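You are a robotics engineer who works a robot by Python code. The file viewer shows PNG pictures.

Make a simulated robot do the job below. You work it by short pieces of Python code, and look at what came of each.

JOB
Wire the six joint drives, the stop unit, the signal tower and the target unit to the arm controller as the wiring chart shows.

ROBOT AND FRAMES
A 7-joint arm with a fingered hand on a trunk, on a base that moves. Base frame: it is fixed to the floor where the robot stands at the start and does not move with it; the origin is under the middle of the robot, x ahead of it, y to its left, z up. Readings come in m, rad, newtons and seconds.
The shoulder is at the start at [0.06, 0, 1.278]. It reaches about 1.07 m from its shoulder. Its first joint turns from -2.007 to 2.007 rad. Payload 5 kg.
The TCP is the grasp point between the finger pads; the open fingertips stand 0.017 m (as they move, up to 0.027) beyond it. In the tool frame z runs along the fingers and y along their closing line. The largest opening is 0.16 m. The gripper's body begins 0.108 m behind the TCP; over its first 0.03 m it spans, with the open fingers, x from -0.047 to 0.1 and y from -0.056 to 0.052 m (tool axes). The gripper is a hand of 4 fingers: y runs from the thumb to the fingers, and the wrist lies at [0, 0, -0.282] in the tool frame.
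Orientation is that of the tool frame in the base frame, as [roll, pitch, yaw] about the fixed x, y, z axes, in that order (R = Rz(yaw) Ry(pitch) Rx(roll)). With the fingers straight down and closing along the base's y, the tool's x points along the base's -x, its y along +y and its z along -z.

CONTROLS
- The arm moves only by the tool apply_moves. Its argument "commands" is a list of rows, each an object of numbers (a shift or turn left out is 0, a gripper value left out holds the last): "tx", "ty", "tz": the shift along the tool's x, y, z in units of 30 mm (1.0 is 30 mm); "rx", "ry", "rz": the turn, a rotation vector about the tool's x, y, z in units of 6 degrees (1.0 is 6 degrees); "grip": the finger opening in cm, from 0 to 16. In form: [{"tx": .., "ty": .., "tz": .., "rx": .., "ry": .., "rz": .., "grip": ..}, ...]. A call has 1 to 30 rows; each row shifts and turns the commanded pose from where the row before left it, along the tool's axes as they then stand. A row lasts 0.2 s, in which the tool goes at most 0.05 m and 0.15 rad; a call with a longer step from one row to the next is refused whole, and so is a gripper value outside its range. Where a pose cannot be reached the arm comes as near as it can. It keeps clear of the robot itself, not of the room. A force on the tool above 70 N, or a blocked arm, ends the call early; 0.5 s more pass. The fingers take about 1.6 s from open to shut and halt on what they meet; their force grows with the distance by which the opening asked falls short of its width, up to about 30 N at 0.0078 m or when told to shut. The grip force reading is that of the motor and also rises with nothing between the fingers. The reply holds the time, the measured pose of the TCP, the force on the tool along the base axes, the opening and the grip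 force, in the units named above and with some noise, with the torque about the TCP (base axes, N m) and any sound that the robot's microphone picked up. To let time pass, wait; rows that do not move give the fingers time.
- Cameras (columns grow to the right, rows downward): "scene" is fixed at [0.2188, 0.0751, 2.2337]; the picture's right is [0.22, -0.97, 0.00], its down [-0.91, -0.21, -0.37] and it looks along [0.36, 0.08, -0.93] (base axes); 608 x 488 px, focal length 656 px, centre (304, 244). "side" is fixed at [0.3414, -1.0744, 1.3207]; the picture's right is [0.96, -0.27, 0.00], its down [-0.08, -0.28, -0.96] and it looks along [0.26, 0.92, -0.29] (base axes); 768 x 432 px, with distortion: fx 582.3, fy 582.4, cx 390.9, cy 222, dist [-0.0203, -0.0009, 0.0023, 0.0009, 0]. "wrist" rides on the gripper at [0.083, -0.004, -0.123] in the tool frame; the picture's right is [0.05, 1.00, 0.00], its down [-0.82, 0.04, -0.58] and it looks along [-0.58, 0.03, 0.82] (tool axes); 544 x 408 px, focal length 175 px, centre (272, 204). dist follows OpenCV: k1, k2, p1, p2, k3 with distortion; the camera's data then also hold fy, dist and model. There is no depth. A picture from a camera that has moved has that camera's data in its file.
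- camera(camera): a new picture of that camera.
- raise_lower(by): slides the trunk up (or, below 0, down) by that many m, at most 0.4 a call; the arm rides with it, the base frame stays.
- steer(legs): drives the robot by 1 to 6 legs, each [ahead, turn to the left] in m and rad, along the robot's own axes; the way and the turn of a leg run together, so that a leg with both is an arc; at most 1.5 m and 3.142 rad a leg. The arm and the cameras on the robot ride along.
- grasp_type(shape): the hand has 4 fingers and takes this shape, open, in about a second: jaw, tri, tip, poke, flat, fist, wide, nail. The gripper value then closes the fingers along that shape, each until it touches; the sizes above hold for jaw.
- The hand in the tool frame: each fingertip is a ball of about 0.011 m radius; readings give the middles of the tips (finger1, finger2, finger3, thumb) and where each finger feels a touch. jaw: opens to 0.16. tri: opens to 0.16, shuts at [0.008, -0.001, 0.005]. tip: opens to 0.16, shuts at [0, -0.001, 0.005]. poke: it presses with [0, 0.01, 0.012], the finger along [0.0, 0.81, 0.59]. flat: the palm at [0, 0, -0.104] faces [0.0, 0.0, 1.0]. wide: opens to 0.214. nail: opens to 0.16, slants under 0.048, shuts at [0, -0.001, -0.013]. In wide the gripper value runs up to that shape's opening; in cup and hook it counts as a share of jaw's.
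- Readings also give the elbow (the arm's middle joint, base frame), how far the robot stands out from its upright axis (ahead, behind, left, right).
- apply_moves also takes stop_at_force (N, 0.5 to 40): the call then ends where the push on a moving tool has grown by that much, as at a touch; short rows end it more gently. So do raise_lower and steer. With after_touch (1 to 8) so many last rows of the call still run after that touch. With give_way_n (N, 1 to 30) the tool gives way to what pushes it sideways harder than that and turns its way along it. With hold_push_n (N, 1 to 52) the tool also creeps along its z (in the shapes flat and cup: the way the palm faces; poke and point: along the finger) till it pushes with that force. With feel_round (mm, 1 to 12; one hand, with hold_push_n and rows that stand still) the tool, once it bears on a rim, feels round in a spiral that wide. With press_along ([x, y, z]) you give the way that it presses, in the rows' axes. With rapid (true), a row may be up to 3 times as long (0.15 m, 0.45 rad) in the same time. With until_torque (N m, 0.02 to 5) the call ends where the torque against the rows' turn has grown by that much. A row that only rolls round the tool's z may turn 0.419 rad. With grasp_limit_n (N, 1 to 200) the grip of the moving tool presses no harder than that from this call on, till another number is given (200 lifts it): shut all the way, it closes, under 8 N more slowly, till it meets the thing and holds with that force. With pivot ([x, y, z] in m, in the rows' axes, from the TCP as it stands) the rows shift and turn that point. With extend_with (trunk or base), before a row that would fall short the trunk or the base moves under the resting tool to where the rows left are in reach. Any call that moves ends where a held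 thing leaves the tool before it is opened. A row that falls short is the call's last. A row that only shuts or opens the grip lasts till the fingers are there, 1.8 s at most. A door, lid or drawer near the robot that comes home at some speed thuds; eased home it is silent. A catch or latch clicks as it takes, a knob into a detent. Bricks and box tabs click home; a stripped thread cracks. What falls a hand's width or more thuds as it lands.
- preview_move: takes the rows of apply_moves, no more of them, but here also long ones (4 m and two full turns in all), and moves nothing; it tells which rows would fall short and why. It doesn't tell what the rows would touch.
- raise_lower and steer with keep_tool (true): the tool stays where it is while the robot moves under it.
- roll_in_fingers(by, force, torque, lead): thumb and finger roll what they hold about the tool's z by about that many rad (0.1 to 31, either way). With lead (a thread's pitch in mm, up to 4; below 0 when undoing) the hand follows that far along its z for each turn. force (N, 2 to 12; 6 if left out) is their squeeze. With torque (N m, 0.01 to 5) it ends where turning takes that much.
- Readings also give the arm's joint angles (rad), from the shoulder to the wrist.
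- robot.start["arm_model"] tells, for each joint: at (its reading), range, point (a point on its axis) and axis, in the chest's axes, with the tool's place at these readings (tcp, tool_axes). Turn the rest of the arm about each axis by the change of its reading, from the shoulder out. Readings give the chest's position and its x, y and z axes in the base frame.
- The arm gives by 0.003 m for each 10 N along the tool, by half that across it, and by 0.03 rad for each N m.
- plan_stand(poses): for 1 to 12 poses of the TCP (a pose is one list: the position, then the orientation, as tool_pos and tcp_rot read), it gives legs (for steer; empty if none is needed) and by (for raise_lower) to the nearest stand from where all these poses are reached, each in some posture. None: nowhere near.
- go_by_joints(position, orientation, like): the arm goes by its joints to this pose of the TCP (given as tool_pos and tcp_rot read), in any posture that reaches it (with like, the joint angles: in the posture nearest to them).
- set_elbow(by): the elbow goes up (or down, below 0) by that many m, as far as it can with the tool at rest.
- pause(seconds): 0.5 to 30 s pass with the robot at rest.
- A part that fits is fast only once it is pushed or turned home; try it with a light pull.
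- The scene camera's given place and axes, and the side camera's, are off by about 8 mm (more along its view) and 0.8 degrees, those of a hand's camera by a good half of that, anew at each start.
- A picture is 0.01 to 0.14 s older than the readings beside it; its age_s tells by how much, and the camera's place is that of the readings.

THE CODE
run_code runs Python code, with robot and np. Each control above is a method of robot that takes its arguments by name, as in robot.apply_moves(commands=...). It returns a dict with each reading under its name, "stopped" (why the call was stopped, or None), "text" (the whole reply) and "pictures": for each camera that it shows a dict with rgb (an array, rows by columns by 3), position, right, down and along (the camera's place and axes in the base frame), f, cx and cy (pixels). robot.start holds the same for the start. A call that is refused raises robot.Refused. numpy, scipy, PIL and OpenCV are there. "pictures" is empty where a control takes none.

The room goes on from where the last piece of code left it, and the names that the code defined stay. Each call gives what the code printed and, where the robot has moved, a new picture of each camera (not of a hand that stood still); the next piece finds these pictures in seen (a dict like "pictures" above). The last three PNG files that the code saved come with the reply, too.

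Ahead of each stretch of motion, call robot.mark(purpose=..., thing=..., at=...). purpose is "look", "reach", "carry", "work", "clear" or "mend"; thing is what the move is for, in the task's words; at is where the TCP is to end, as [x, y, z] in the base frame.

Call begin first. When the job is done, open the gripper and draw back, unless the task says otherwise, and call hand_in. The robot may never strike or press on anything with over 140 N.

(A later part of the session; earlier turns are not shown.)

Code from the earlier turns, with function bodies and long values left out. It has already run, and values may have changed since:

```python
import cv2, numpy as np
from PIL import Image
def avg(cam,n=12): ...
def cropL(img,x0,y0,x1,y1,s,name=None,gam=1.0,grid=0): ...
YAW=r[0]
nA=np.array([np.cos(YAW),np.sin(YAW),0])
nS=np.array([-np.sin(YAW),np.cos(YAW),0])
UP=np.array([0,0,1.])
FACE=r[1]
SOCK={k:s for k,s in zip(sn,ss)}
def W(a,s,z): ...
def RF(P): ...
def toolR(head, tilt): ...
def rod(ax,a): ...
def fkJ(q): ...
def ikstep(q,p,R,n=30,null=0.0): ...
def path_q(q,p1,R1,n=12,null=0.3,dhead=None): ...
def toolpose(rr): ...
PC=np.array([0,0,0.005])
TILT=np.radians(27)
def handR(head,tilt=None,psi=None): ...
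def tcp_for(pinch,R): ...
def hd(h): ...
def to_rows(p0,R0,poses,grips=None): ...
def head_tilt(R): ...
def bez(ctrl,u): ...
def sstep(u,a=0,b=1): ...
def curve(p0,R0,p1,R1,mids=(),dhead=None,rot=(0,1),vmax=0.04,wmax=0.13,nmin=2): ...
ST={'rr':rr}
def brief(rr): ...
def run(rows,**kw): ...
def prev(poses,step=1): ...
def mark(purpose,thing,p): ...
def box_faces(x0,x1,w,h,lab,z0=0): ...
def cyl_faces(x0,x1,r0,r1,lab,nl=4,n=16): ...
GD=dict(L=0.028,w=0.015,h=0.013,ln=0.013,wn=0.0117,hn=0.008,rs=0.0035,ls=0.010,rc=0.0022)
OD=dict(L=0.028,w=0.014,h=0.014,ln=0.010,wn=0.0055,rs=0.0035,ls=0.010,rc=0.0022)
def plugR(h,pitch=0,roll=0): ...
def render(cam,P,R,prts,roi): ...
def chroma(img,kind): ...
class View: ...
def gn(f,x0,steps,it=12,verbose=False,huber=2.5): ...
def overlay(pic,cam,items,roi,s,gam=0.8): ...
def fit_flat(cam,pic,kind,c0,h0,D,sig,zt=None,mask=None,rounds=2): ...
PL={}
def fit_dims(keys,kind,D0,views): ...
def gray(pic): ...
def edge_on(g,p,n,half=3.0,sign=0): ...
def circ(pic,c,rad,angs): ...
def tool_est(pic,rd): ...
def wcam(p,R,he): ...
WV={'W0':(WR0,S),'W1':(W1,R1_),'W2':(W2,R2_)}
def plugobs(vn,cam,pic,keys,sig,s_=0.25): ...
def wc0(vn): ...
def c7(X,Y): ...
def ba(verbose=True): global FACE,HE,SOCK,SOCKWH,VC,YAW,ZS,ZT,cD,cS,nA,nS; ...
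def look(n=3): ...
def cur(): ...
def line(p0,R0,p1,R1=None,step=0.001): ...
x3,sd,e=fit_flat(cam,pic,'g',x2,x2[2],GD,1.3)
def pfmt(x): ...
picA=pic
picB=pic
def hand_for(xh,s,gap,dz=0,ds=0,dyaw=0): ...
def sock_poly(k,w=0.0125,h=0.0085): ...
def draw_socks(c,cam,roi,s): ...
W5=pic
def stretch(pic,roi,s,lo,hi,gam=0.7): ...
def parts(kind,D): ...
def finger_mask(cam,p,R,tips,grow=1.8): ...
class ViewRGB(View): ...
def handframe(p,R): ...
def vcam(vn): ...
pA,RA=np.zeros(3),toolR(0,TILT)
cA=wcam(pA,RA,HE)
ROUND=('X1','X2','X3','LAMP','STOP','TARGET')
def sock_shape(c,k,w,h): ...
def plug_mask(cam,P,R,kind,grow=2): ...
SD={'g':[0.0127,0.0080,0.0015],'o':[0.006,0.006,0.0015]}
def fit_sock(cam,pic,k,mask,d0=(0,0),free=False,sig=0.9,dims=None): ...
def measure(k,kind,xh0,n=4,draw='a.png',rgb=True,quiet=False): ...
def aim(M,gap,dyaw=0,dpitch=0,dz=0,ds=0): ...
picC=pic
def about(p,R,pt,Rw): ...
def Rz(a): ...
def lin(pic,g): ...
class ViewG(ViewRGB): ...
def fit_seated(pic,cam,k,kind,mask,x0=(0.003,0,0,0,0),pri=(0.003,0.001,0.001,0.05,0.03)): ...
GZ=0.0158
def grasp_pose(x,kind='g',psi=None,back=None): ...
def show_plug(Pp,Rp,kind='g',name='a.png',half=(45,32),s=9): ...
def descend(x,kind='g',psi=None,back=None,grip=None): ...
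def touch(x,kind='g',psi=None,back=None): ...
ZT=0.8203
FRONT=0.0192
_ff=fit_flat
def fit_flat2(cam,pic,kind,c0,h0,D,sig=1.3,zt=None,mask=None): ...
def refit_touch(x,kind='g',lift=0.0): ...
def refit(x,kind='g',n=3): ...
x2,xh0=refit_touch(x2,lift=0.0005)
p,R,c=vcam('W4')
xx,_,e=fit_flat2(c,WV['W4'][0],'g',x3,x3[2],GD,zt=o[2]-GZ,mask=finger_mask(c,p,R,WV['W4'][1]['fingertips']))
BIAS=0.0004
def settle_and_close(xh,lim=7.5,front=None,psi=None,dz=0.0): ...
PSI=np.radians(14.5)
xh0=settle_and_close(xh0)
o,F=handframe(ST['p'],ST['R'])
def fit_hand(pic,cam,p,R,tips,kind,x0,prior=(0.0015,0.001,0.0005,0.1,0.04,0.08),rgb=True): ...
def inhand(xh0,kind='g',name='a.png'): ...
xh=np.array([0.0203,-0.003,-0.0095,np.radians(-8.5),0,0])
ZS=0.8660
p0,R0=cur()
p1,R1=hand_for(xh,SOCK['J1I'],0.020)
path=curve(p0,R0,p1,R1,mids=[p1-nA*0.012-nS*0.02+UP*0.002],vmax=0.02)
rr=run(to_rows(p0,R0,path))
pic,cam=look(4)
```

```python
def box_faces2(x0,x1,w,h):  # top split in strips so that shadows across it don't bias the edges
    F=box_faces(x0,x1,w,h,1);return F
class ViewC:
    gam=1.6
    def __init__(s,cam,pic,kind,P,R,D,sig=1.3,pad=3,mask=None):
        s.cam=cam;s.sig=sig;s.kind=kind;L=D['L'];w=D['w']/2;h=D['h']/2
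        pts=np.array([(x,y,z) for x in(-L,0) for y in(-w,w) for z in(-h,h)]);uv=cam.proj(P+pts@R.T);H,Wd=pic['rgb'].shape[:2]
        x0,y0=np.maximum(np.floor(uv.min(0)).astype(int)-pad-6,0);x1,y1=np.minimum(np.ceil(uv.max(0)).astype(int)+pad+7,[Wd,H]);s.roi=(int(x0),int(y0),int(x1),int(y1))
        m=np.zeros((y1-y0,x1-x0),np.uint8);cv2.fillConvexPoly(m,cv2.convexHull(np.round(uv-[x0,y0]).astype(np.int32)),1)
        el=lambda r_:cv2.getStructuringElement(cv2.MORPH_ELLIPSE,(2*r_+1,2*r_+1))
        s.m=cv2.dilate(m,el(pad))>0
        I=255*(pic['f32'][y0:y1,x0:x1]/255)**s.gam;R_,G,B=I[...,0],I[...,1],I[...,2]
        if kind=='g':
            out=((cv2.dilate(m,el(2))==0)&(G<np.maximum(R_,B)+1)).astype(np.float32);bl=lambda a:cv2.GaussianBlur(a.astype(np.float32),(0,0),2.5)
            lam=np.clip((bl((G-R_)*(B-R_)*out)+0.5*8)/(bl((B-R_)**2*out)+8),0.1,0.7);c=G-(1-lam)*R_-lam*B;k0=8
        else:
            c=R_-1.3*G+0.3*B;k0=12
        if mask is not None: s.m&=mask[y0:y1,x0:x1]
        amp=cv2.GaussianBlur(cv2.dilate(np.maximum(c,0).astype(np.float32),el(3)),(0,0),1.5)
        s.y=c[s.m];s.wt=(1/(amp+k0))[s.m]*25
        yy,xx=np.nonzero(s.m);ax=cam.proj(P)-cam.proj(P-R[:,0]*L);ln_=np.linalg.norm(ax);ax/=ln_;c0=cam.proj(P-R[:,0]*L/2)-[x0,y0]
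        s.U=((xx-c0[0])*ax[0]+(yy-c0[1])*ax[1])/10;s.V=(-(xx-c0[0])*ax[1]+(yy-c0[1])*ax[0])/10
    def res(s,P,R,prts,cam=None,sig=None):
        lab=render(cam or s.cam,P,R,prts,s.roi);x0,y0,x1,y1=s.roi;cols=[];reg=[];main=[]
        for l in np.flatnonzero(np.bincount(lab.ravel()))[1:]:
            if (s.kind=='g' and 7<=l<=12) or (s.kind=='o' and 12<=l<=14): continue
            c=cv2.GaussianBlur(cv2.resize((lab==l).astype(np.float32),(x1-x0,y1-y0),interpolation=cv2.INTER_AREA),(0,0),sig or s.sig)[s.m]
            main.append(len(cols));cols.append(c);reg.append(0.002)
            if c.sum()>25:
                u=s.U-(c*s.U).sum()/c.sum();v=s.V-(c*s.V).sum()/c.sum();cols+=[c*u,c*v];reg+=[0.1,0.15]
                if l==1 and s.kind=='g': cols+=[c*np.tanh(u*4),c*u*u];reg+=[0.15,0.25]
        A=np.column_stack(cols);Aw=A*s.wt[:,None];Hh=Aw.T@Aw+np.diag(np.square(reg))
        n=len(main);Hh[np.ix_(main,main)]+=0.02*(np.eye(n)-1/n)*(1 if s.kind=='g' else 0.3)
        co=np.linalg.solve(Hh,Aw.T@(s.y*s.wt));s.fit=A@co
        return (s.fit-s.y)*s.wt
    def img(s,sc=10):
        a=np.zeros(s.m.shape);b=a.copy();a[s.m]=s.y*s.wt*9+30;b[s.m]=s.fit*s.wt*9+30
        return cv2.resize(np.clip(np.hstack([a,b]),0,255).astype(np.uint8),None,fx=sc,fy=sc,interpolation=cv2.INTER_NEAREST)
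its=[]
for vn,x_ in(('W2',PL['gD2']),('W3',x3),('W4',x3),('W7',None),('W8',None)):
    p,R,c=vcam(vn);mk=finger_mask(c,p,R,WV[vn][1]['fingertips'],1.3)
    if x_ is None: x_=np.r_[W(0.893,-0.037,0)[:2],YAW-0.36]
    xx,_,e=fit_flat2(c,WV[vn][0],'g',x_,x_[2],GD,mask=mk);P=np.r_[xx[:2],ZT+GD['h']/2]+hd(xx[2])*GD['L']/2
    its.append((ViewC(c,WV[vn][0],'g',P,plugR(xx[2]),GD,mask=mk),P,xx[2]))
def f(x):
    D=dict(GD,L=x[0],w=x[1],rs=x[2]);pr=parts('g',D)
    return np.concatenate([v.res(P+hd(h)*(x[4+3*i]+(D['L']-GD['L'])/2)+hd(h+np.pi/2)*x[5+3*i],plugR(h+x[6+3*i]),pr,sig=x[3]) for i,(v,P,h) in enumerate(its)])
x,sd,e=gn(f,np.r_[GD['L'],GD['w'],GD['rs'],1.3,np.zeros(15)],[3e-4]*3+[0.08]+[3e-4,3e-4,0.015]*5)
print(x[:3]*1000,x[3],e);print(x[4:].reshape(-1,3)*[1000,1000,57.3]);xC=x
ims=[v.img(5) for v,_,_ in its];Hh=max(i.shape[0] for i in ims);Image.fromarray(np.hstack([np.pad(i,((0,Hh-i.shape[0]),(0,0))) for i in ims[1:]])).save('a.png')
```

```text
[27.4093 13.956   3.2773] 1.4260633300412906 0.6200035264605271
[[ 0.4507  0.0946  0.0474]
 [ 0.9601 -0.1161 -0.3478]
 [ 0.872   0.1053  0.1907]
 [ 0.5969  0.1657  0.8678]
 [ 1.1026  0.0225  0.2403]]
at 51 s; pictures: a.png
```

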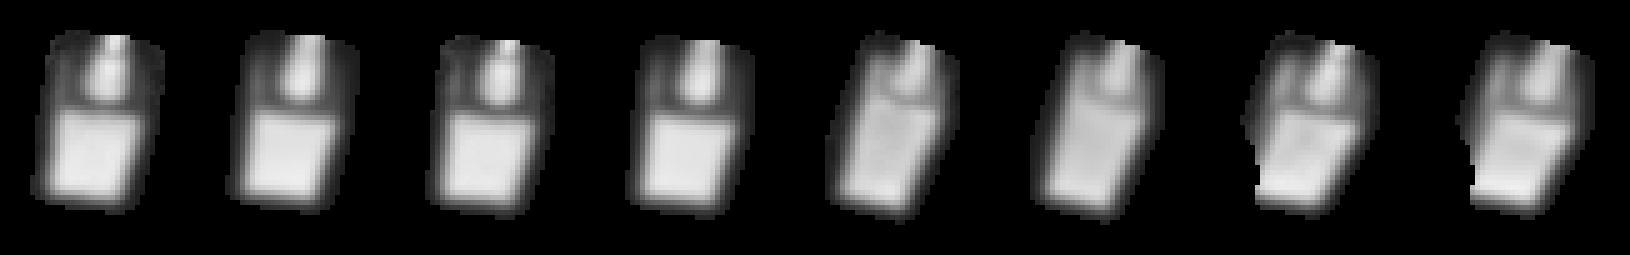

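```python
GC=dict(GD,L=0.0274,w=0.0140,rs=0.0033); OC=dict(OD); CSH=0.0009
def fit_hand(pic,cam,p,R,tips,kind,x0,prior=(0.003,0.001,0.0004,0.15,0.035,0.06),rgb=None):
    D=GC if kind=='g' else OC;pr=parts(kind,D);x=np.array(x0,float);x0=x.copy();sp=np.array(prior,float)
    if kind=='o': sp[5]=1e-4
    o,F=handframe(p,R);mask=finger_mask(cam,p,R,tips,1.5)
    pose=lambda x:(o+F@x[:3],F@plugR(*x[3:]))
    def posec(x): P,Rp=pose(x);return P+Rp[:,0]*CSH,Rp
    def prior_r(x):
        q=plugR(*x0[3:]).T@(np.array([0,0,-0.003])-x0[:3]);d=x[:3]+plugR(*x[3:])@q-np.array([0,0,-0.003])
        return np.r_[d,x[3:]-x0[3:]]/sp*2.5
    for k in range(3):
        v=ViewC(cam,pic,kind,*posec(x),D,sig=1.42,pad=3 if k else 5,mask=mask)
        x,sd,e=gn(lambda x:np.r_[v.res(*posec(x),pr),prior_r(x)],x,[3e-4]*3+[0.015,0.02,0.04 if kind=='g' else 1e-4],huber=1.5)
    return x,sd,e,pose(x),v
def tipof(x,kind='g'): return (x[:3]+plugR(*x[3:])[:,0]*(GD if kind=='g' else OD)['ln'])*1000
ims=[]
t1=[0,[-0.0004,0.0164,0.006],0,[0.0,-0.017,0.0037]]
for nm,pc_,x0_ in(('A',picA,0),('B',picB,0),('W5',W5,0),('W6',WV['W6'][0],0),('C',picC,0),('ref',ST['ref'],1),('W9',WV['W9'][0],1)):
    x0_=np.array([0.0193,-0.0015,-0.0095,-0.09,0,0]) if x0_==0 else np.array([0.020,-0.003,-0.0098,-0.15,0,0])
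    x,sd,e,_,v=fit_hand(pc_,cA,pA,RA,t1,'g',x0_);print(nm,pfmt(x),'tip',tipof(x).round(1),round(e,2));ims.append(v.img(4))
Hh=max(i.shape[0] for i in ims);Image.fromarray(np.hstack([np.pad(i,((0,Hh-i.shape[0]),(0,0))) for i in ims[2:]])).save('a.png')
```

```text
A fwd 18.5 left -2.3 up -9.5 mm, yaw -6.4 pitch 0.0 roll -1.3 tip [30.4 -3.7 -9.5] 0.83
B fwd 18.5 left -2.0 up -9.4 mm, yaw -5.9 pitch 0.2 roll -0.8 tip [30.5 -3.2 -9.4] 0.8
W5 fwd 17.8 left -1.7 up -9.2 mm, yaw -5.1 pitch 0.7 roll -0.5 tip [29.7 -2.8 -9.1] 0.91
W6 fwd 17.8 left -1.8 up -9.3 mm, yaw -4.8 pitch 0.3 roll -1.2 tip [29.8 -2.8 -9.2] 0.98
C fwd 15.6 left -1.9 up -8.8 mm, yaw -5.2 pitch -2.4 roll -0.7 tip [27.5 -3.  -9.3] 1.35
ref fwd 20.3 left -3.3 up -9.9 mm, yaw -8.9 pitch 0.4 roll 1.4 tip [32.1 -5.2 -9.8] 0.74
W9 fwd 19.8 left -3.1 up -9.5 mm, yaw -8.8 pitch 0.6 roll -0.2 tip [31.7 -4.9 -9.4] 0.97
at 51 s; pictures: a.png
```

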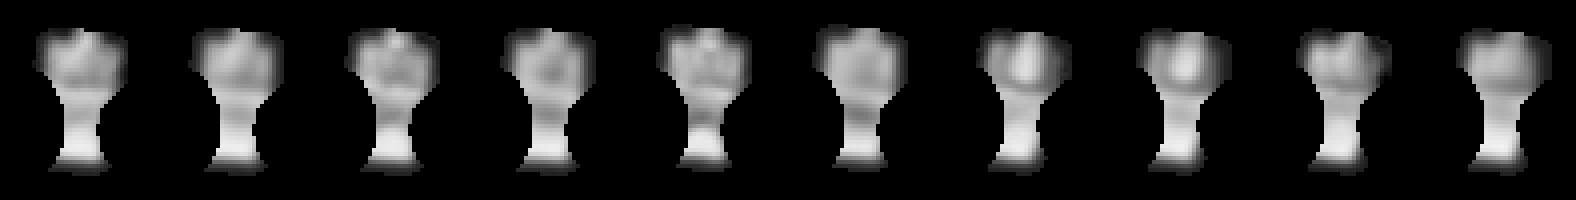

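```python
def measure(k,kind,xh0,n=4,draw='a.png',fixed=False):
    pic,cam=look(n);p,R=ST['p'],ST['R'];tips=ST['rr']['fingertips'];D=GD if kind=='g' else OD
    x,sd,e,(Pp,Rp),v=fit_hand(pic,cam,p,R,tips,kind,xh0)
    print('hand',pfmt(x),'tip',tipof(x,kind).round(1),round(e,2))
    if fixed:
        x=(x+xh0)/2;o,F=handframe(p,R);Pp,Rp=o+F@x[:3],F@plugR(*x[3:])
    mk=finger_mask(cam,p,R,tips)&plug_mask(cam,Pp,Rp,kind,1)
    d,sd2,e2=fit_sock(cam,pic,k,mk)
    tip=Pp+Rp[:,0]*D['ln'];so=W(FACE,SOCK[k]+d[0],ZS+d[1]);off=RF(so-tip)
    print('sock d',(d*1000).round(2),'+-',(sd2*1000).round(2),round(e2,2),'| socket - tip (a,s,z) mm',(off*1000).round(2),'plug yaw %.1f pitch %.1f roll %.1f'%(np.degrees(np.arctan2(Rp[:,0]@nS,Rp[:,0]@nA)),np.degrees(np.arcsin(Rp[2,0])),np.degrees(np.arcsin(Rp[2,1]))),'idle gap %.1f thumb gap %.1f'%(1000*(FACE-RF(p+R@np.array(tips[2]))[0]-0.0105),1000*(FACE-RF(p+R@np.array(tips[3]))[0]-0.0125)))
    if draw:
        c=cam.proj(Pp);roi=np.array([int(c[0])-22,int(c[1])-30,int(c[0])+22,int(c[1])+22])
        b=overlay(pic,cam,[(Pp,Rp,parts(kind,D)[2:])],roi,9,gam=0.6);w,h,t=SD['o' if k in ROUND else 'g']
        for ww,hh in((w,h),(w+2*t,h+2*t)): cv2.polylines(b,[np.round((cam.proj(sock_shape(so,k,ww,hh))-roi[:2]+0.5)*9).astype(np.int32)],True,(255,255,0),1)
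        Image.fromarray(np.hstack([stretch(pic,roi,9,10,190),b])).save(draw)
    return dict(x=x,tip=tip,so=so,Rp=Rp,Pp=Pp,d=d,off=off)
def aim(M,gap,dyaw=0,dpitch=0,dz=0,ds=0,trust=0.6):
    p,R=cur();x=M['x'];Rw=plugR(YAW+dyaw,dpitch)@plugR(x[3],x[4]*trust,x[5]*trust).T@toolR(0,TILT)
    return M['so']-nA*gap+UP*dz+nS*ds-Rw@(R.T@(M['tip']-p)),Rw
M=measure('J1I','g',np.array([0.020,-0.0032,-0.0097,-0.155,0,0]),draw=None)
p0,R0=cur();p1,R1=aim(M,0.006,dyaw=np.radians(1.5))
mark('work','green plug into J1 IN',p1+nA*0.018)
rr=run(to_rows(p0,R0,curve(p0,R0,p1,R1,vmax=0.006,nmin=3)),grasp_limit_n=20)
M=measure('J1I','g',M['x'],fixed=True); print('want',RF(p1+R1@PC),'is',RF(ST['p']+ST['R']@PC))
```

```text
hand fwd 19.8 left -3.2 up -9.5 mm, yaw -8.9 pitch 0.4 roll 0.0 tip [31.7 -5.  -9.5] 1.03
sock d [-0.8   0.57] +- [0.02 0.02] 1.21 | socket - tip (a,s,z) mm [20.72  0.46 -0.69] plug yaw -0.6 pitch 0.6 roll 0.1 idle gap 30.0 thumb gap 38.3
t 51.6 pinch(a,s,z) [0.9094 0.0326 0.876 ] head 10.7 tilt 26.5 roll 0.1 F(a,s,z) [1.5 0.2 0.1] T [-0.02 -0.01  0.  ] w 0.0103 gf 19.6 q [-0.122, 0.885, -0.056, 1.936, -0.497, -0.188, -1.052] stopped: None
    fingertips: [[0.0306, 0.0944, 0.0042], [0.0004, 0.014, 0.0061], [-0.03, 0.0963, 0.0031], [-0.0001, -0.0167, 0.0038]]
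    touch: [-, [0.0018, 0.0072, 0.0067], -, [0.0, -0.0084, 0.0086]]
    joints allow a turn about the tool's z of: [6.283, -3.84]
hand fwd 20.0 left -3.0 up -9.6 mm, yaw -7.4 pitch 0.4 roll -0.5 tip [31.9 -4.6 -9.5] 0.95
sock d [-0.52  0.59] +- [0.08 0.07] 0.9 | socket - tip (a,s,z) mm [6.04 0.12 0.37] plug yaw 2.4 pitch -0.1 roll -0.2 idle gap 19.7 thumb gap 23.0
want [0.909  0.0327 0.8762] is [0.9089 0.0325 0.876 ]
at 52 s; pictures: scene, wrist, side, a.png
```

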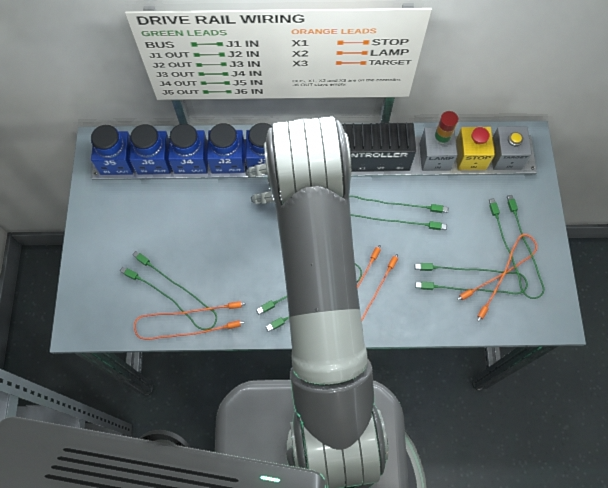

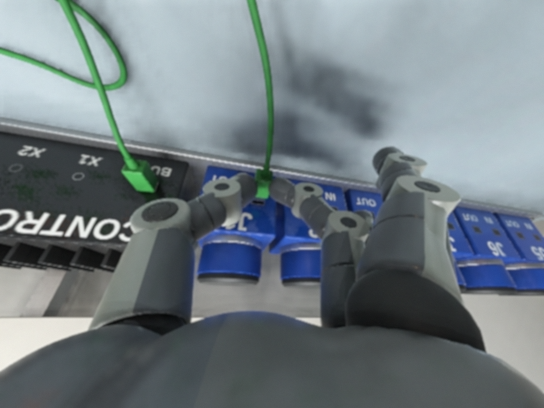

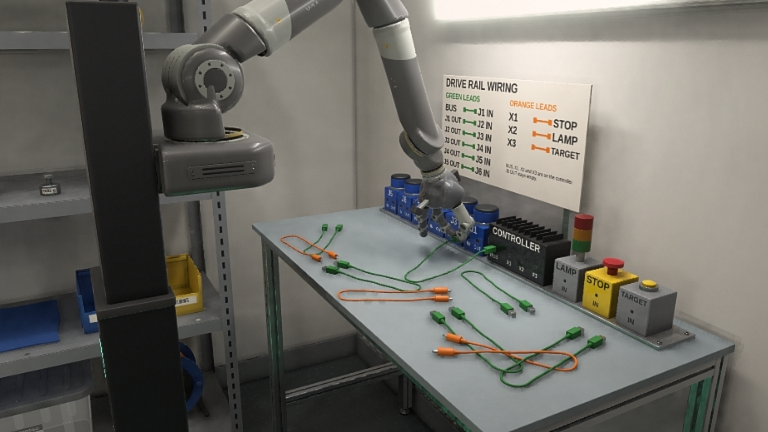

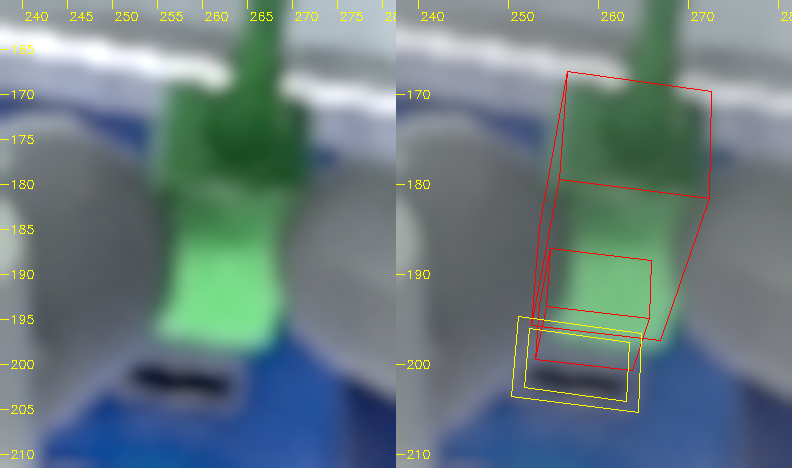

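```python
def enter(M,depth=0.008,ds=0,dz=0,dyaw=0,stop=6,gain=0.8):
    p0,R0=cur();gap=M['off'][0]
    p1,R1=about(p0,R0,M['tip'],Rz(dyaw));p1=p1+nS*(M['off'][1]*gain+ds)+UP*(M['off'][2]*gain+dz)
    pre=line(p0,R0,p1+nA*(gap-0.0025),R1,step=0.002)
    a0=RF(p0+R0@PC)[0]
    rr=run(to_rows(p0,R0,pre+line(p1+nA*(gap-0.0025),R1,p1+nA*(gap+depth),step=0.00125)),stop_at_force=stop)
    look();ST['depth']=RF(ST['p']+ST['R']@PC)[0]-a0-gap;print('depth about %.1f mm'%(ST['depth']*1000));return rr
def sidebyside(*pics,roi=(240,160,284,212),s=9,name='a.png'): Image.fromarray(np.hstack([stretch(p_,roi,s,10,190) for p_ in pics])).save(name)
pic0=ST['pic']
rr=enter(M,ds=-0.0004,dyaw=np.radians(-0.8))
sidebyside(pic0,ST['pic'])
```

```text
t 54.1 pinch(a,s,z) [0.9206 0.0328 0.8753] head 10.1 tilt 26.4 roll 0.0 F(a,s,z) [-6.2 -0.6  1.4] T [-0.03 -0.   -0.05] w 0.0104 gf 20.2 q [-0.108, 0.895, -0.037, 1.899, -0.513, -0.152, -1.052] stopped: None
    fingertips: [[0.0306, 0.0944, 0.0042], [0.0003, 0.0155, 0.0062], [-0.03, 0.0963, 0.0031], [-0.0001, -0.0167, 0.0038]]
    touch: [-, [0.0015, 0.0065, 0.007], -, [0.0, -0.0081, 0.0072]]
    joints allow a turn about the tool's z of: [6.283, -3.84]
depth about 4.9 mm
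at 54 s; pictures: scene, wrist, side, a.png
```

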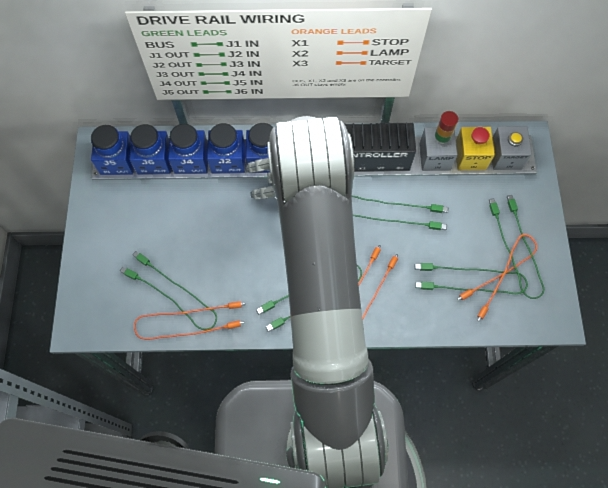

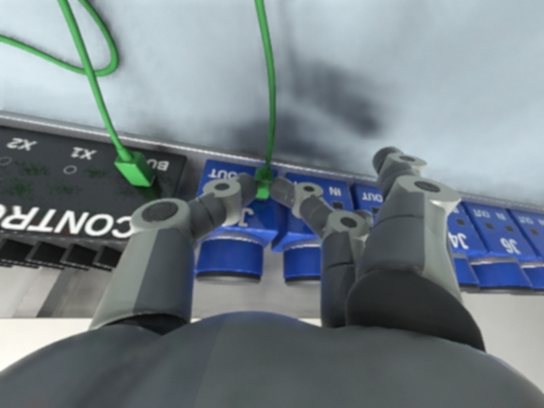

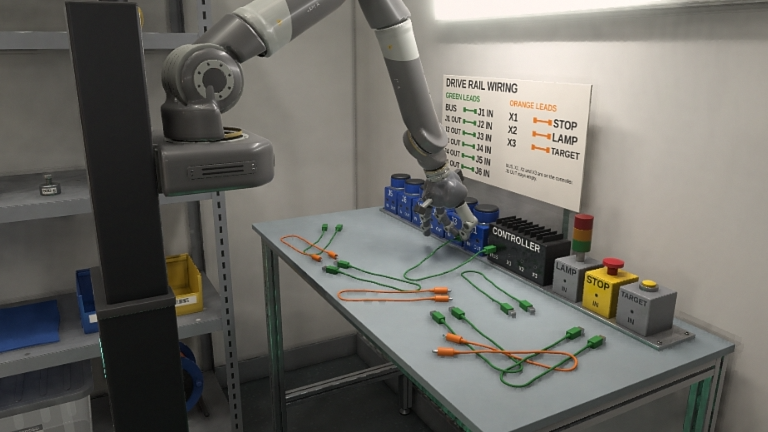

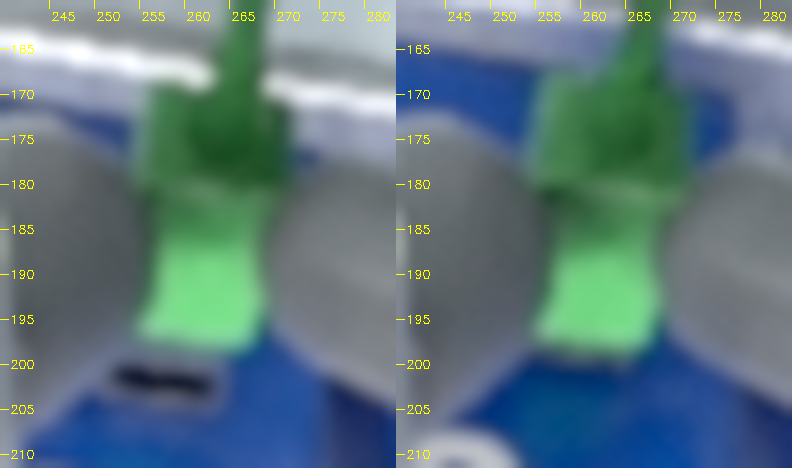

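```python
pic0=ST['pic'];p0,R0=cur()
rr=run(to_rows(p0,R0,line(p0,R0,p0+nA*0.011,step=0.00125)),stop_at_force=17)
pic,cam=look(); print('is',RF(ST['p']+ST['R']@PC),'from',RF(p0+R0@PC))
print([RF(ST['p']+ST['R']@np.array(t)) for t in rr['fingertips']])
sidebyside(pic0,pic)
```

```text
t 56.1 pinch(a,s,z) [0.9268 0.0318 0.8751] head 10.2 tilt 26.1 roll 0.1 F(a,s,z) [-13.8  -0.7   2.9] T [-0.01  0.12  0.  ] w 0.011 gf 19.9 q [-0.082, 0.904, -0.01, 1.869, -0.539, -0.115, -1.059] stopped: None
    fingertips: [[0.0306, 0.0944, 0.0042], [0.0003, 0.0155, 0.0062], [-0.03, 0.0963, 0.0031], [0.0006, -0.0153, 0.0024]]
    touch: [-, [0.0018, 0.0077, 0.0062], -, [0.0, -0.0079, 0.0069]]
    joints allow a turn about the tool's z of: [6.283, -3.84]
    heard: snap
is [0.9265 0.0321 0.8756] from [0.9198 0.0333 0.8751]
[array([0.8825, 0.1202, 0.8631]), array([0.924 , 0.0474, 0.8745]), array([0.9352, 0.1315, 0.8908]), array([0.9275, 0.0168, 0.8777])]
at 56 s; pictures: scene, wrist, side, a.png
```

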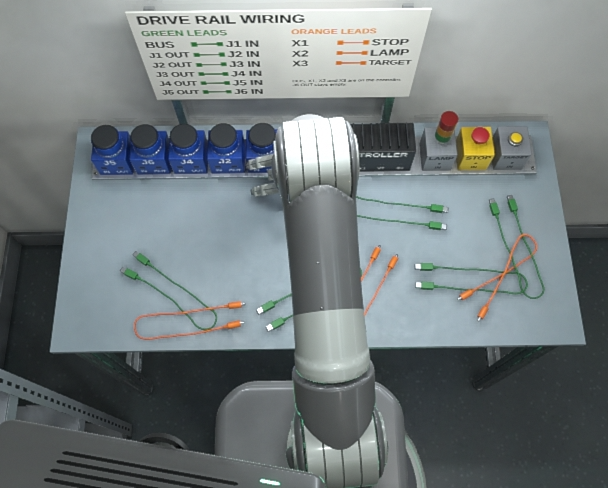

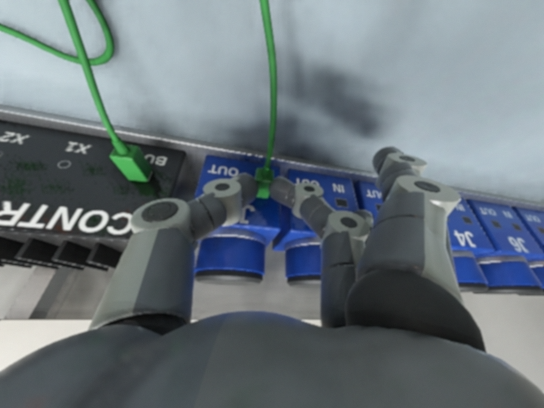

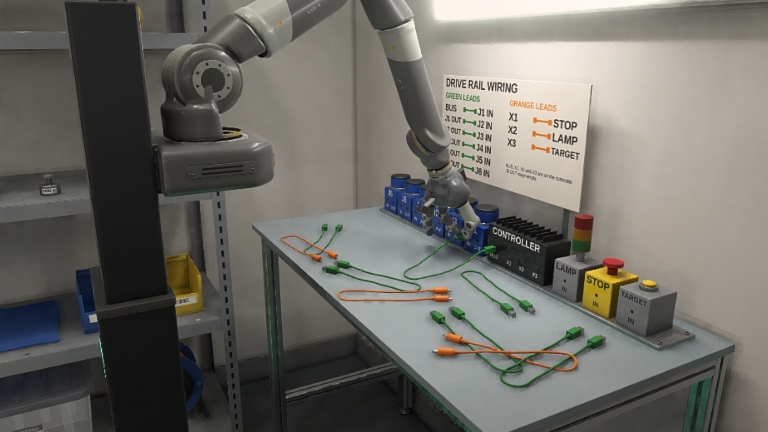

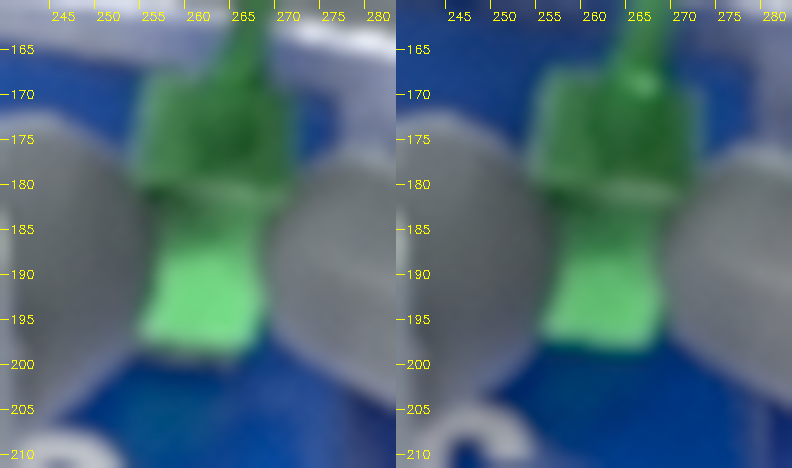

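```python
def check_release(thing,pull=6.0,open_to=2.0,shift=0.0):
    p0,R0=cur();Fa=RF(ST['rr']['contact_force'])[0];b=max(0,-Fa)*0.00056;d=b+pull*0.00058
    rr=run(to_rows(p0,R0,[(p0-nA*x,R0) for x in(b*0.6,b+0.001,d,d)]))
    look(1);Fa=RF(rr['contact_force'])[0];mv=RF(p0-ST['p'])[0];print('pull %.1f N, moved %.1f mm'%(Fa,mv*1000))
    if Fa<pull*0.55: print('NOT HELD');return False
    p0,R0=cur();mark('clear',thing,p0+UP*0.03-nA*0.015);f=nA*Fa*0.0005
    run(to_rows(p0,R0,[(p0+f,R0),(p0+f+nS*shift,R0)],[None,open_to]),grasp_limit_n=200);return True
def go(path,grip=None,check=True,**kw):
    p0,R0=cur();g=[None]*len(path) if grip is None else [None]*min(2,len(path)-1)+[grip]*(len(path)-min(2,len(path)-1))
    rows=to_rows(p0,R0,path,g)
    if check and len(rows)<=30:
        t=robot.preview_move(commands=rows)['text']
        if not t.startswith('every row'): print('PREVIEW',t);return None
    for i in range(0,len(rows),30): rr=run(rows[i:i+30],**kw)
    return rr
PSI=np.radians(14.0);FRONT=0.0195;BACK=FRONT-GD['L']/2
ok=check_release('green plug in J1 IN')
if ok:
    xg=PL['gB2'].copy();pg,Rg=grasp_pose(xg);p0,R0=cur();pre=pg+UP*0.045-nA*0.012
    print('idle tips at grasp',[RF(pg+Rg@np.array(t)) for t in([0.03,0.125,-0.015],[-0.03,0.125,-0.015])])
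    mark('reach','green lead for J1 OUT to J2 IN',pg)
    path=curve(p0,R0,pre,Rg,mids=[p0+UP*0.07-nA*0.03,W(0.78,-0.02,0.96),pre+UP*0.06-nA*0.03],rot=(0.2,0.95))
    rr=go(path,2.2)
    xg,Pp=refit(xg);show_plug(Pp,plugR(xg[2]),half=(60,40),s=7)
```

```text
t 57.0 pinch(a,s,z) [0.9258 0.0329 0.876 ] head 10.2 tilt 26.7 roll 0.1 F(a,s,z) [ 5.1 -1.5 -0.5] T [-0.   -0.01 -0.06] w 0.0106 gf 19.7 q [-0.105, 0.899, -0.035, 1.888, -0.518, -0.15, -1.052] stopped: None
    fingertips: [[0.0306, 0.0944, 0.0042], [0.0003, 0.0155, 0.0062], [-0.03, 0.0963, 0.0031], [0.0, -0.0173, 0.0028]]
    touch: [-, [0.0021, 0.008, 0.0067], -, [0.0012, -0.0083, 0.0077]]
    joints allow a turn about the tool's z of: [6.283, -3.84]
pull 5.1 N, moved 1.2 mm
t 58.5 pinch(a,s,z) [0.9248 0.0341 0.8756] head 10.3 tilt 26.6 roll 0.1 F(a,s,z) [-0.3  0.4 -0.8] T [ 0.05 -0.02 -0.01] w 0.0184 gf 0.2 q [-0.101, 0.899, -0.031, 1.888, -0.522, -0.145, -1.052] stopped: None
    fingertips: [[0.0298, 0.1113, -0.0038], [-0.0004, 0.0194, 0.0058], [-0.0305, 0.1118, -0.0051], [0.0004, -0.022, 0.0034]]
    joints allow a turn about the tool's z of: [6.283, -3.84]
idle tips at grasp [array([ 0.9299, -0.24  ,  0.8403]), array([ 0.9338, -0.2934,  0.8675])]
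t 62.4 pinch(a,s,z) [ 0.7965 -0.2848  0.8806] head -86.0 tilt 27.0 roll -0.1 F(a,s,z) [-0.4  0.2  0.8] T [-0.02  0.03  0.03] w 0.0225 gf 0.0 q [-0.274, 1.04, -0.641, 1.878, 0.208, 0.309, -0.489] stopped: None
    fingertips: [[0.0295, 0.1212, -0.0109], [0.0002, 0.0218, 0.0062], [-0.03, 0.1242, -0.0142], [-0.0005, -0.024, 0.004]]
    joints allow a turn about the tool's z of: [4.538, -3.491]
plug [ 0.8072 -0.291 ] head -100.0 err 0.99 front rel pinch [ 19.8   7.1 -54.8]
at 62 s; pictures: scene, wrist, side, a.png
```

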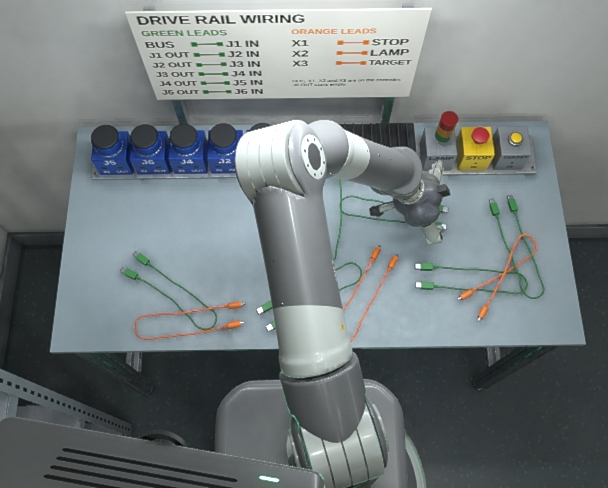

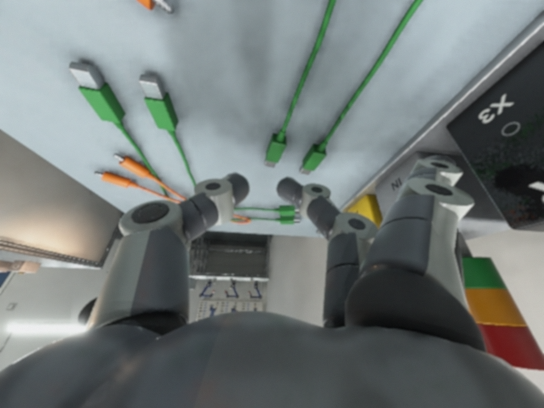

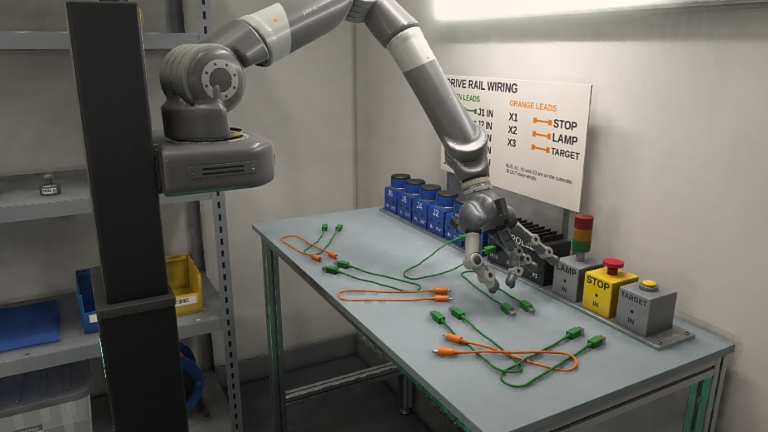

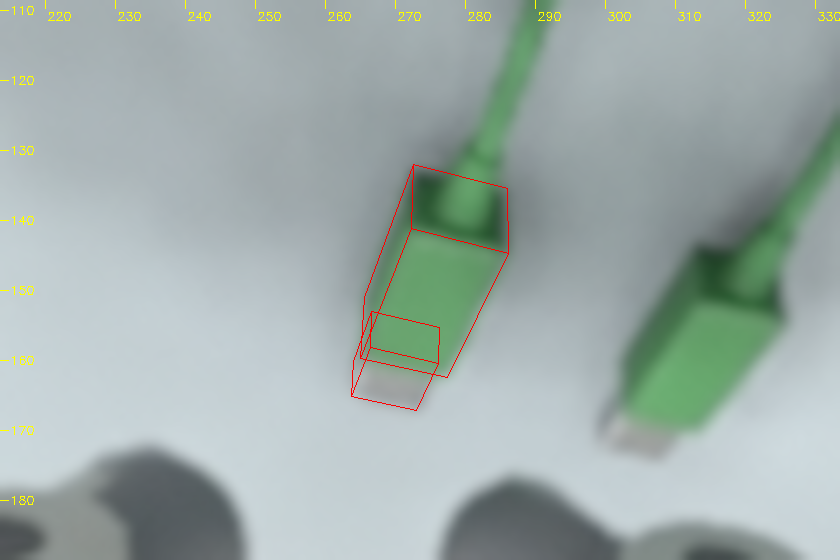

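```python
WV['W10']=(ST['pic'],ST['rr']);pic=ST['pic']
a=cropL(pic['f32'],60,50,190,140,7,gam=0.8);b=cropL(pic['f32'],475,90,544,180,7,gam=0.6)
Image.fromarray(np.hstack([a,b])).save('b.png')
mk=np.ones((408,544),bool);print('X3',[v*1000 for v in fit_sock(ST['cam'],pic,'X3',mk,free=True)[:2]])
xg,Pp=descend(xg)
show_plug(Pp,plugR(xg[2]),half=(55,35),s=7)
```

```text
X3 [array([0.7285, 0.6459, 5.8605, 6.    , 1.2492]), array([0.0057, 0.007 , 0.0252, 9.4868, 0.0218])]
t 63.6 pinch(a,s,z) [ 0.8077 -0.285   0.8403] head -86.0 tilt 27.0 roll -0.1 F(a,s,z) [ 0.2 -0.5  0.3] T [-0.04  0.04  0.02] w 0.0225 gf 0.1 q [-0.257, 1.145, -0.618, 1.798, 0.274, 0.293, -0.496] stopped: None
    fingertips: [[0.0295, 0.1212, -0.0109], [0.0002, 0.0218, 0.0062], [-0.03, 0.1242, -0.0142], [-0.0005, -0.024, 0.004]]
    joints allow a turn about the tool's z of: [4.363, -3.665]
plug [ 0.8064 -0.2906] head -99.6 err 1.20 front rel pinch [ 18.8  -5.  -14.2]
at 64 s; pictures: scene, wrist, side, b.png, a.png
```

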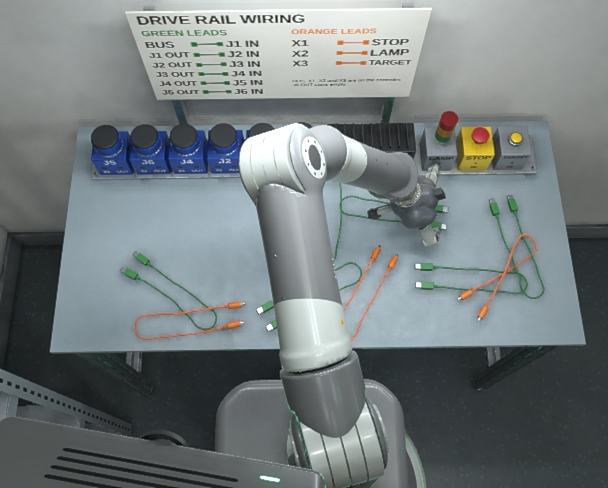

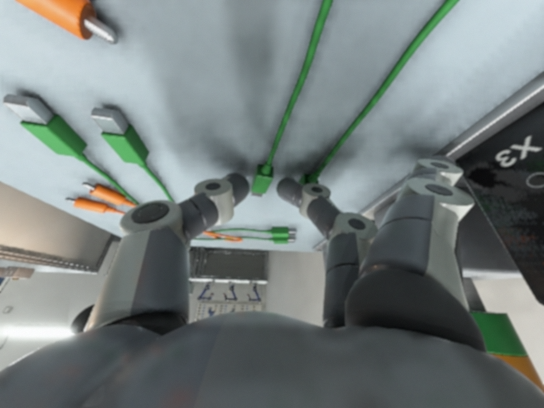

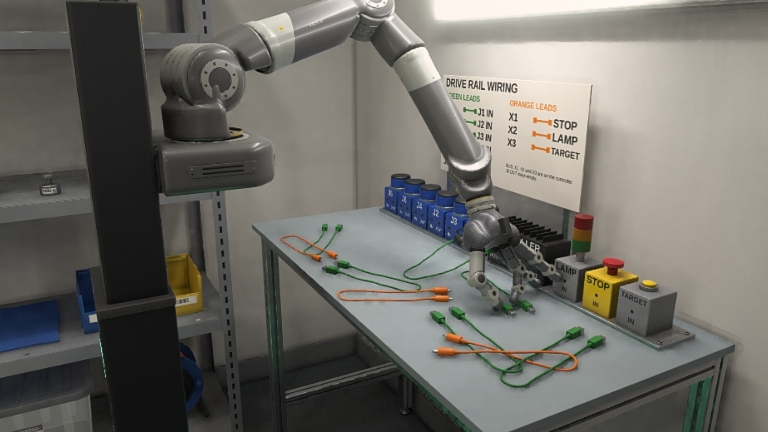

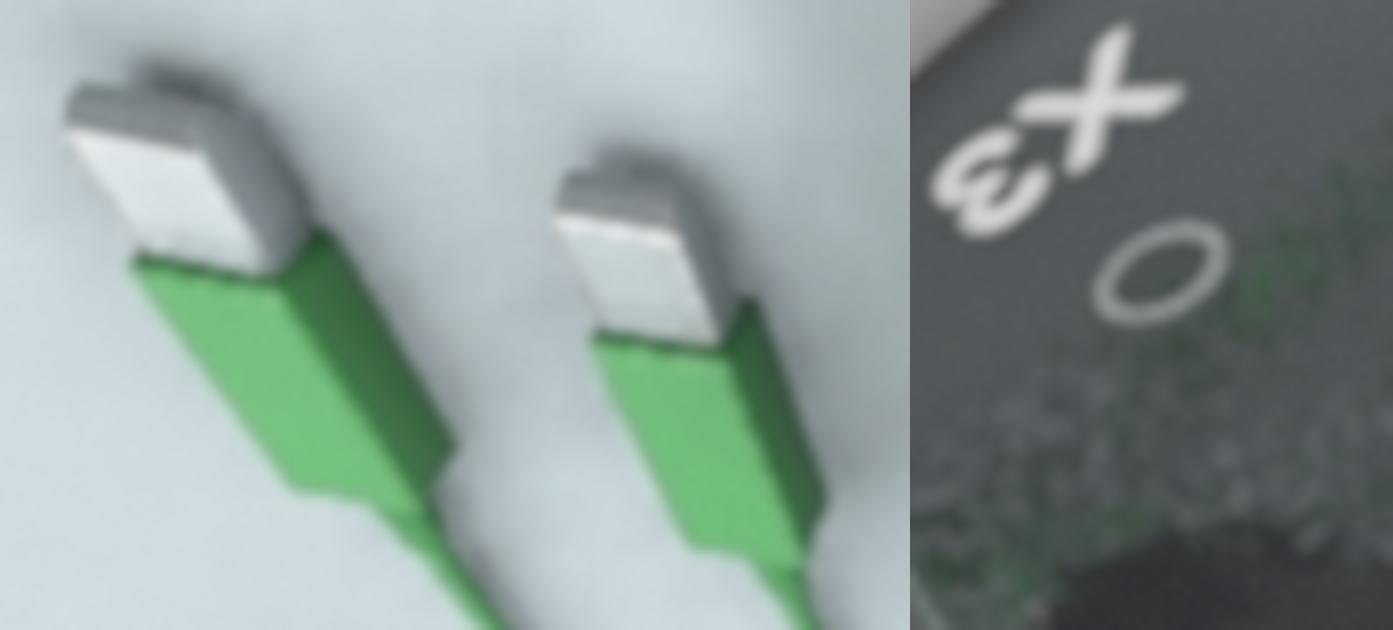

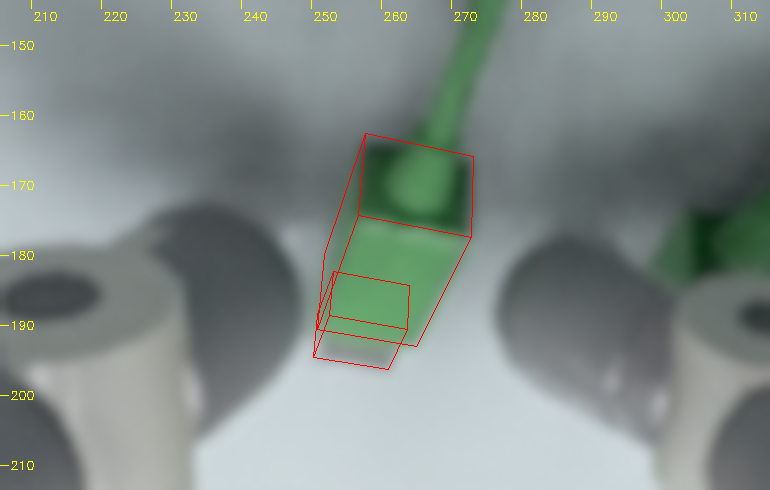

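```python
SD['o']=[0.0059,0.0059,0.00125]
def grab(x,kind='g',psi=None,front=None,lim=7.5):
    front=FRONT if front is None else front;D=GD if kind=='g' else OD
    rr=touch(x,kind,psi,front-D['L']/2)
    if not rr['stopped']: print('NO TOUCH');return None
    x,xh=refit_touch(x,kind)
    p0,R0=cur();o,F=handframe(p0,R0);Rp=plugR(*xh[3:]);q=Rp.T@xh[:3];psi=PSI if psi is None else psi
    d=F@(Rp[:,0]*(q[0]-front)+Rp[:,1]*(q[1]+BIAS));dy=xh[3]+psi
    if np.linalg.norm(d)>0.006 or abs(dy)>0.15: print('PLUG MOVED');return None
    d[2]=0.0004;p1,R1=about(p0,R0,o,Rz(dy));p1=p1+d
    rows=to_rows(p0,R0,[(p1,R1)])
    rr=run(rows+[dict(grip=0.0),dict()],grasp_limit_n=lim)
    return np.r_[plugR(-psi*0.65)@np.array([front,-BIAS,q[2]-0.0002]),-psi*0.65,0,0]
def inhand(xh0,kind='g',name='a.png'):
    pic,cam=look(4);x,sd,e,(Pp,Rp),v=fit_hand(pic,cam,ST['p'],ST['R'],ST['rr']['fingertips'],kind,xh0);print('in hand',pfmt(x),'tip',tipof(x,kind).round(1),'err %.2f'%e)
    roi=(240,160,286,210);Image.fromarray(np.hstack([stretch(pic,roi,8,10,200),overlay(pic,cam,[(Pp,Rp,parts(kind,GD if kind=='g' else OD)[2:])],roi,8,gam=0.7)])).save(name)
    return x
xh0=grab(xg)
if xh0 is not None:
    xh=inhand(xh0)
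```

```text
t 65.5 pinch(a,s,z) [ 0.8073 -0.2847  0.8351] head -85.4 tilt 27.0 roll 0.3 F(a,s,z) [ 0.3 -0.6  0.8] T [ 0.03  0.01 -0.03] w 0.0226 gf 0.0 q [-0.25, 1.148, -0.606, 1.803, 0.281, 0.264, -0.492] stopped: stopped in row 7: the force on the tool changed by as much as was asked; the commanded pose now lies on the row's line, as far along as the tool got
    fingertips: [[0.0295, 0.1212, -0.0109], [0.0002, 0.0218, 0.0062], [-0.03, 0.1242, -0.0142], [-0.0005, -0.024, 0.004]]
    touch: [-, -, -, [0.0079, -0.026, 0.019]]
    joints allow a turn about the tool's z of: [4.363, -3.665]
    stopped in row 7: the force on the tool changed by as much as was asked; the commanded pose now lies on the row's line, as far along as the tool got
table 0.8209 fwd 20.0 left -5.1 up -9.5 mm, yaw -14.1 pitch 0.0 roll 0.0 along 20.6 across -0.1 err 1.48
t 67.2 pinch(a,s,z) [ 0.8082 -0.2854  0.8365] head -85.4 tilt 27.0 roll 0.3 F(a,s,z) [ 0.3 -0.3  0.3] T [-0.    0.04  0.01] w 0.0122 gf 3.8 q [-0.246, 1.148, -0.606, 1.803, 0.281, 0.262, -0.494] stopped: None
    mean force: [-0.3, -0.36, 0.97]
    fingertips: [[0.03, 0.1121, -0.0051], [0.0006, 0.0153, 0.0056], [-0.0302, 0.1104, -0.0045], [0.0002, -0.0196, 0.0035]]
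    touch: [-, [0.0015, 0.0071, 0.0062], -, [0.0004, -0.0109, 0.0096]]
    joints allow a turn about the tool's z of: [4.363, -3.665]
in hand fwd 18.9 left -4.4 up -9.4 mm, yaw -11.0 pitch 0.6 roll 2.1 tip [30.7 -6.7 -9.3] err 0.83
at 67 s; pictures: scene, wrist, side, a.png
```

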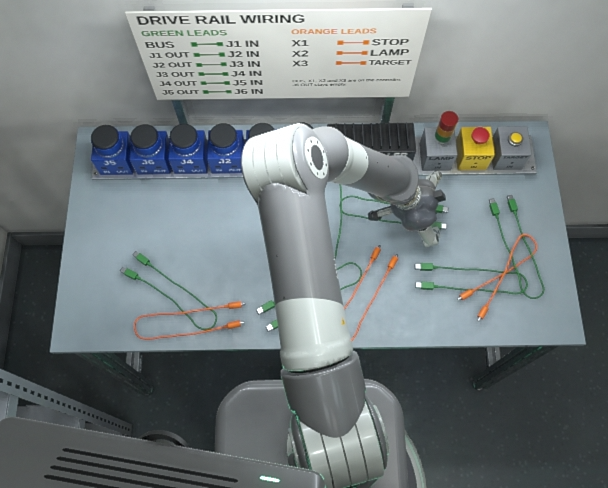

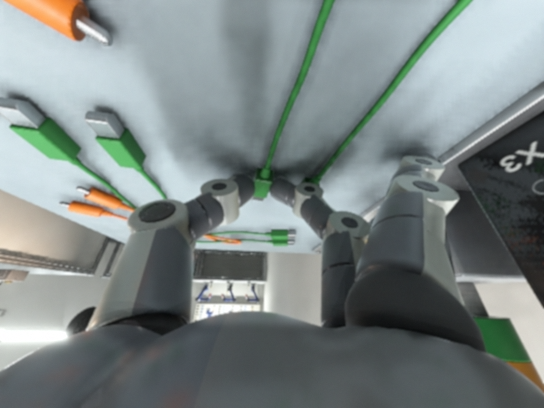

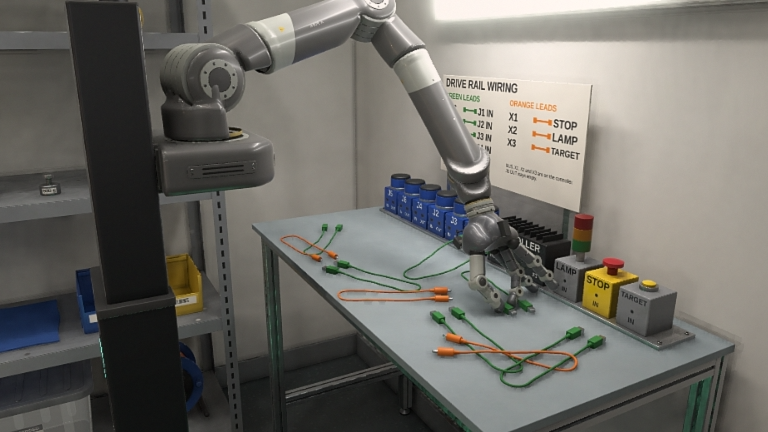

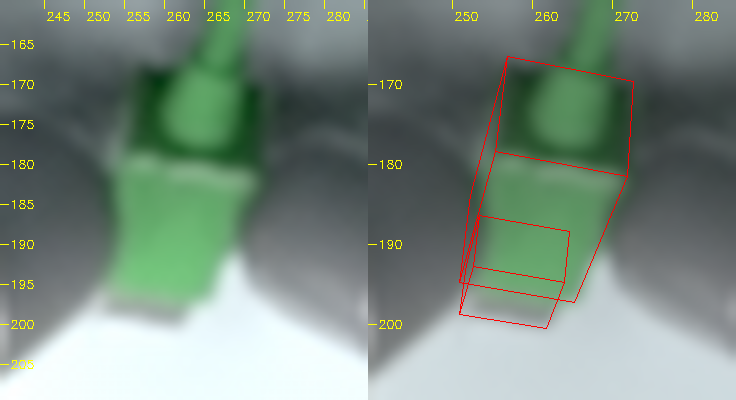

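```python
p0,R0=cur();pf,Rf=hand_for(xh,SOCK['J1O'],0.020)
mark('carry','green lead to J1 OUT',pf)
Rm=handR(YAW,psi=np.radians(5));pm=tcp_for(W(0.80,-0.17,0.98),Rm)
path=curve(p0,R0,pm,Rm,mids=[p0+UP*0.08-nA*0.01,W(0.77,-0.25,0.98)],rot=(0.15,1),vmax=0.03,wmax=0.11)
rr=go(path,grasp_limit_n=12)
D_=avg('side',2);cropL(D_['f32'],380,180,600,340,5,'b.png',gam=0.8)
```

```text
t 71.3 pinch(a,s,z) [ 0.8004 -0.1704  0.98  ] head 5.0 tilt 26.8 roll 0.1 F(a,s,z) [-0.4  0.7 -0.1] T [-0.   -0.02 -0.04] w 0.0117 gf 5.3 q [0.646, 0.548, 0.276, 2.258, -0.963, -0.12, -1.056] stopped: None
    fingertips: [[0.0294, 0.0947, 0.0052], [0.0006, 0.0153, 0.0056], [-0.03, 0.0951, 0.0052], [0.0007, -0.0178, 0.0041]]
    touch: [-, [0.0013, 0.0065, 0.0065], -, [-0.0003, -0.0091, 0.0066]]
    joints allow a turn about the tool's z of: [6.283, -3.84]
at 71 s; pictures: scene, wrist, side, b.png
```

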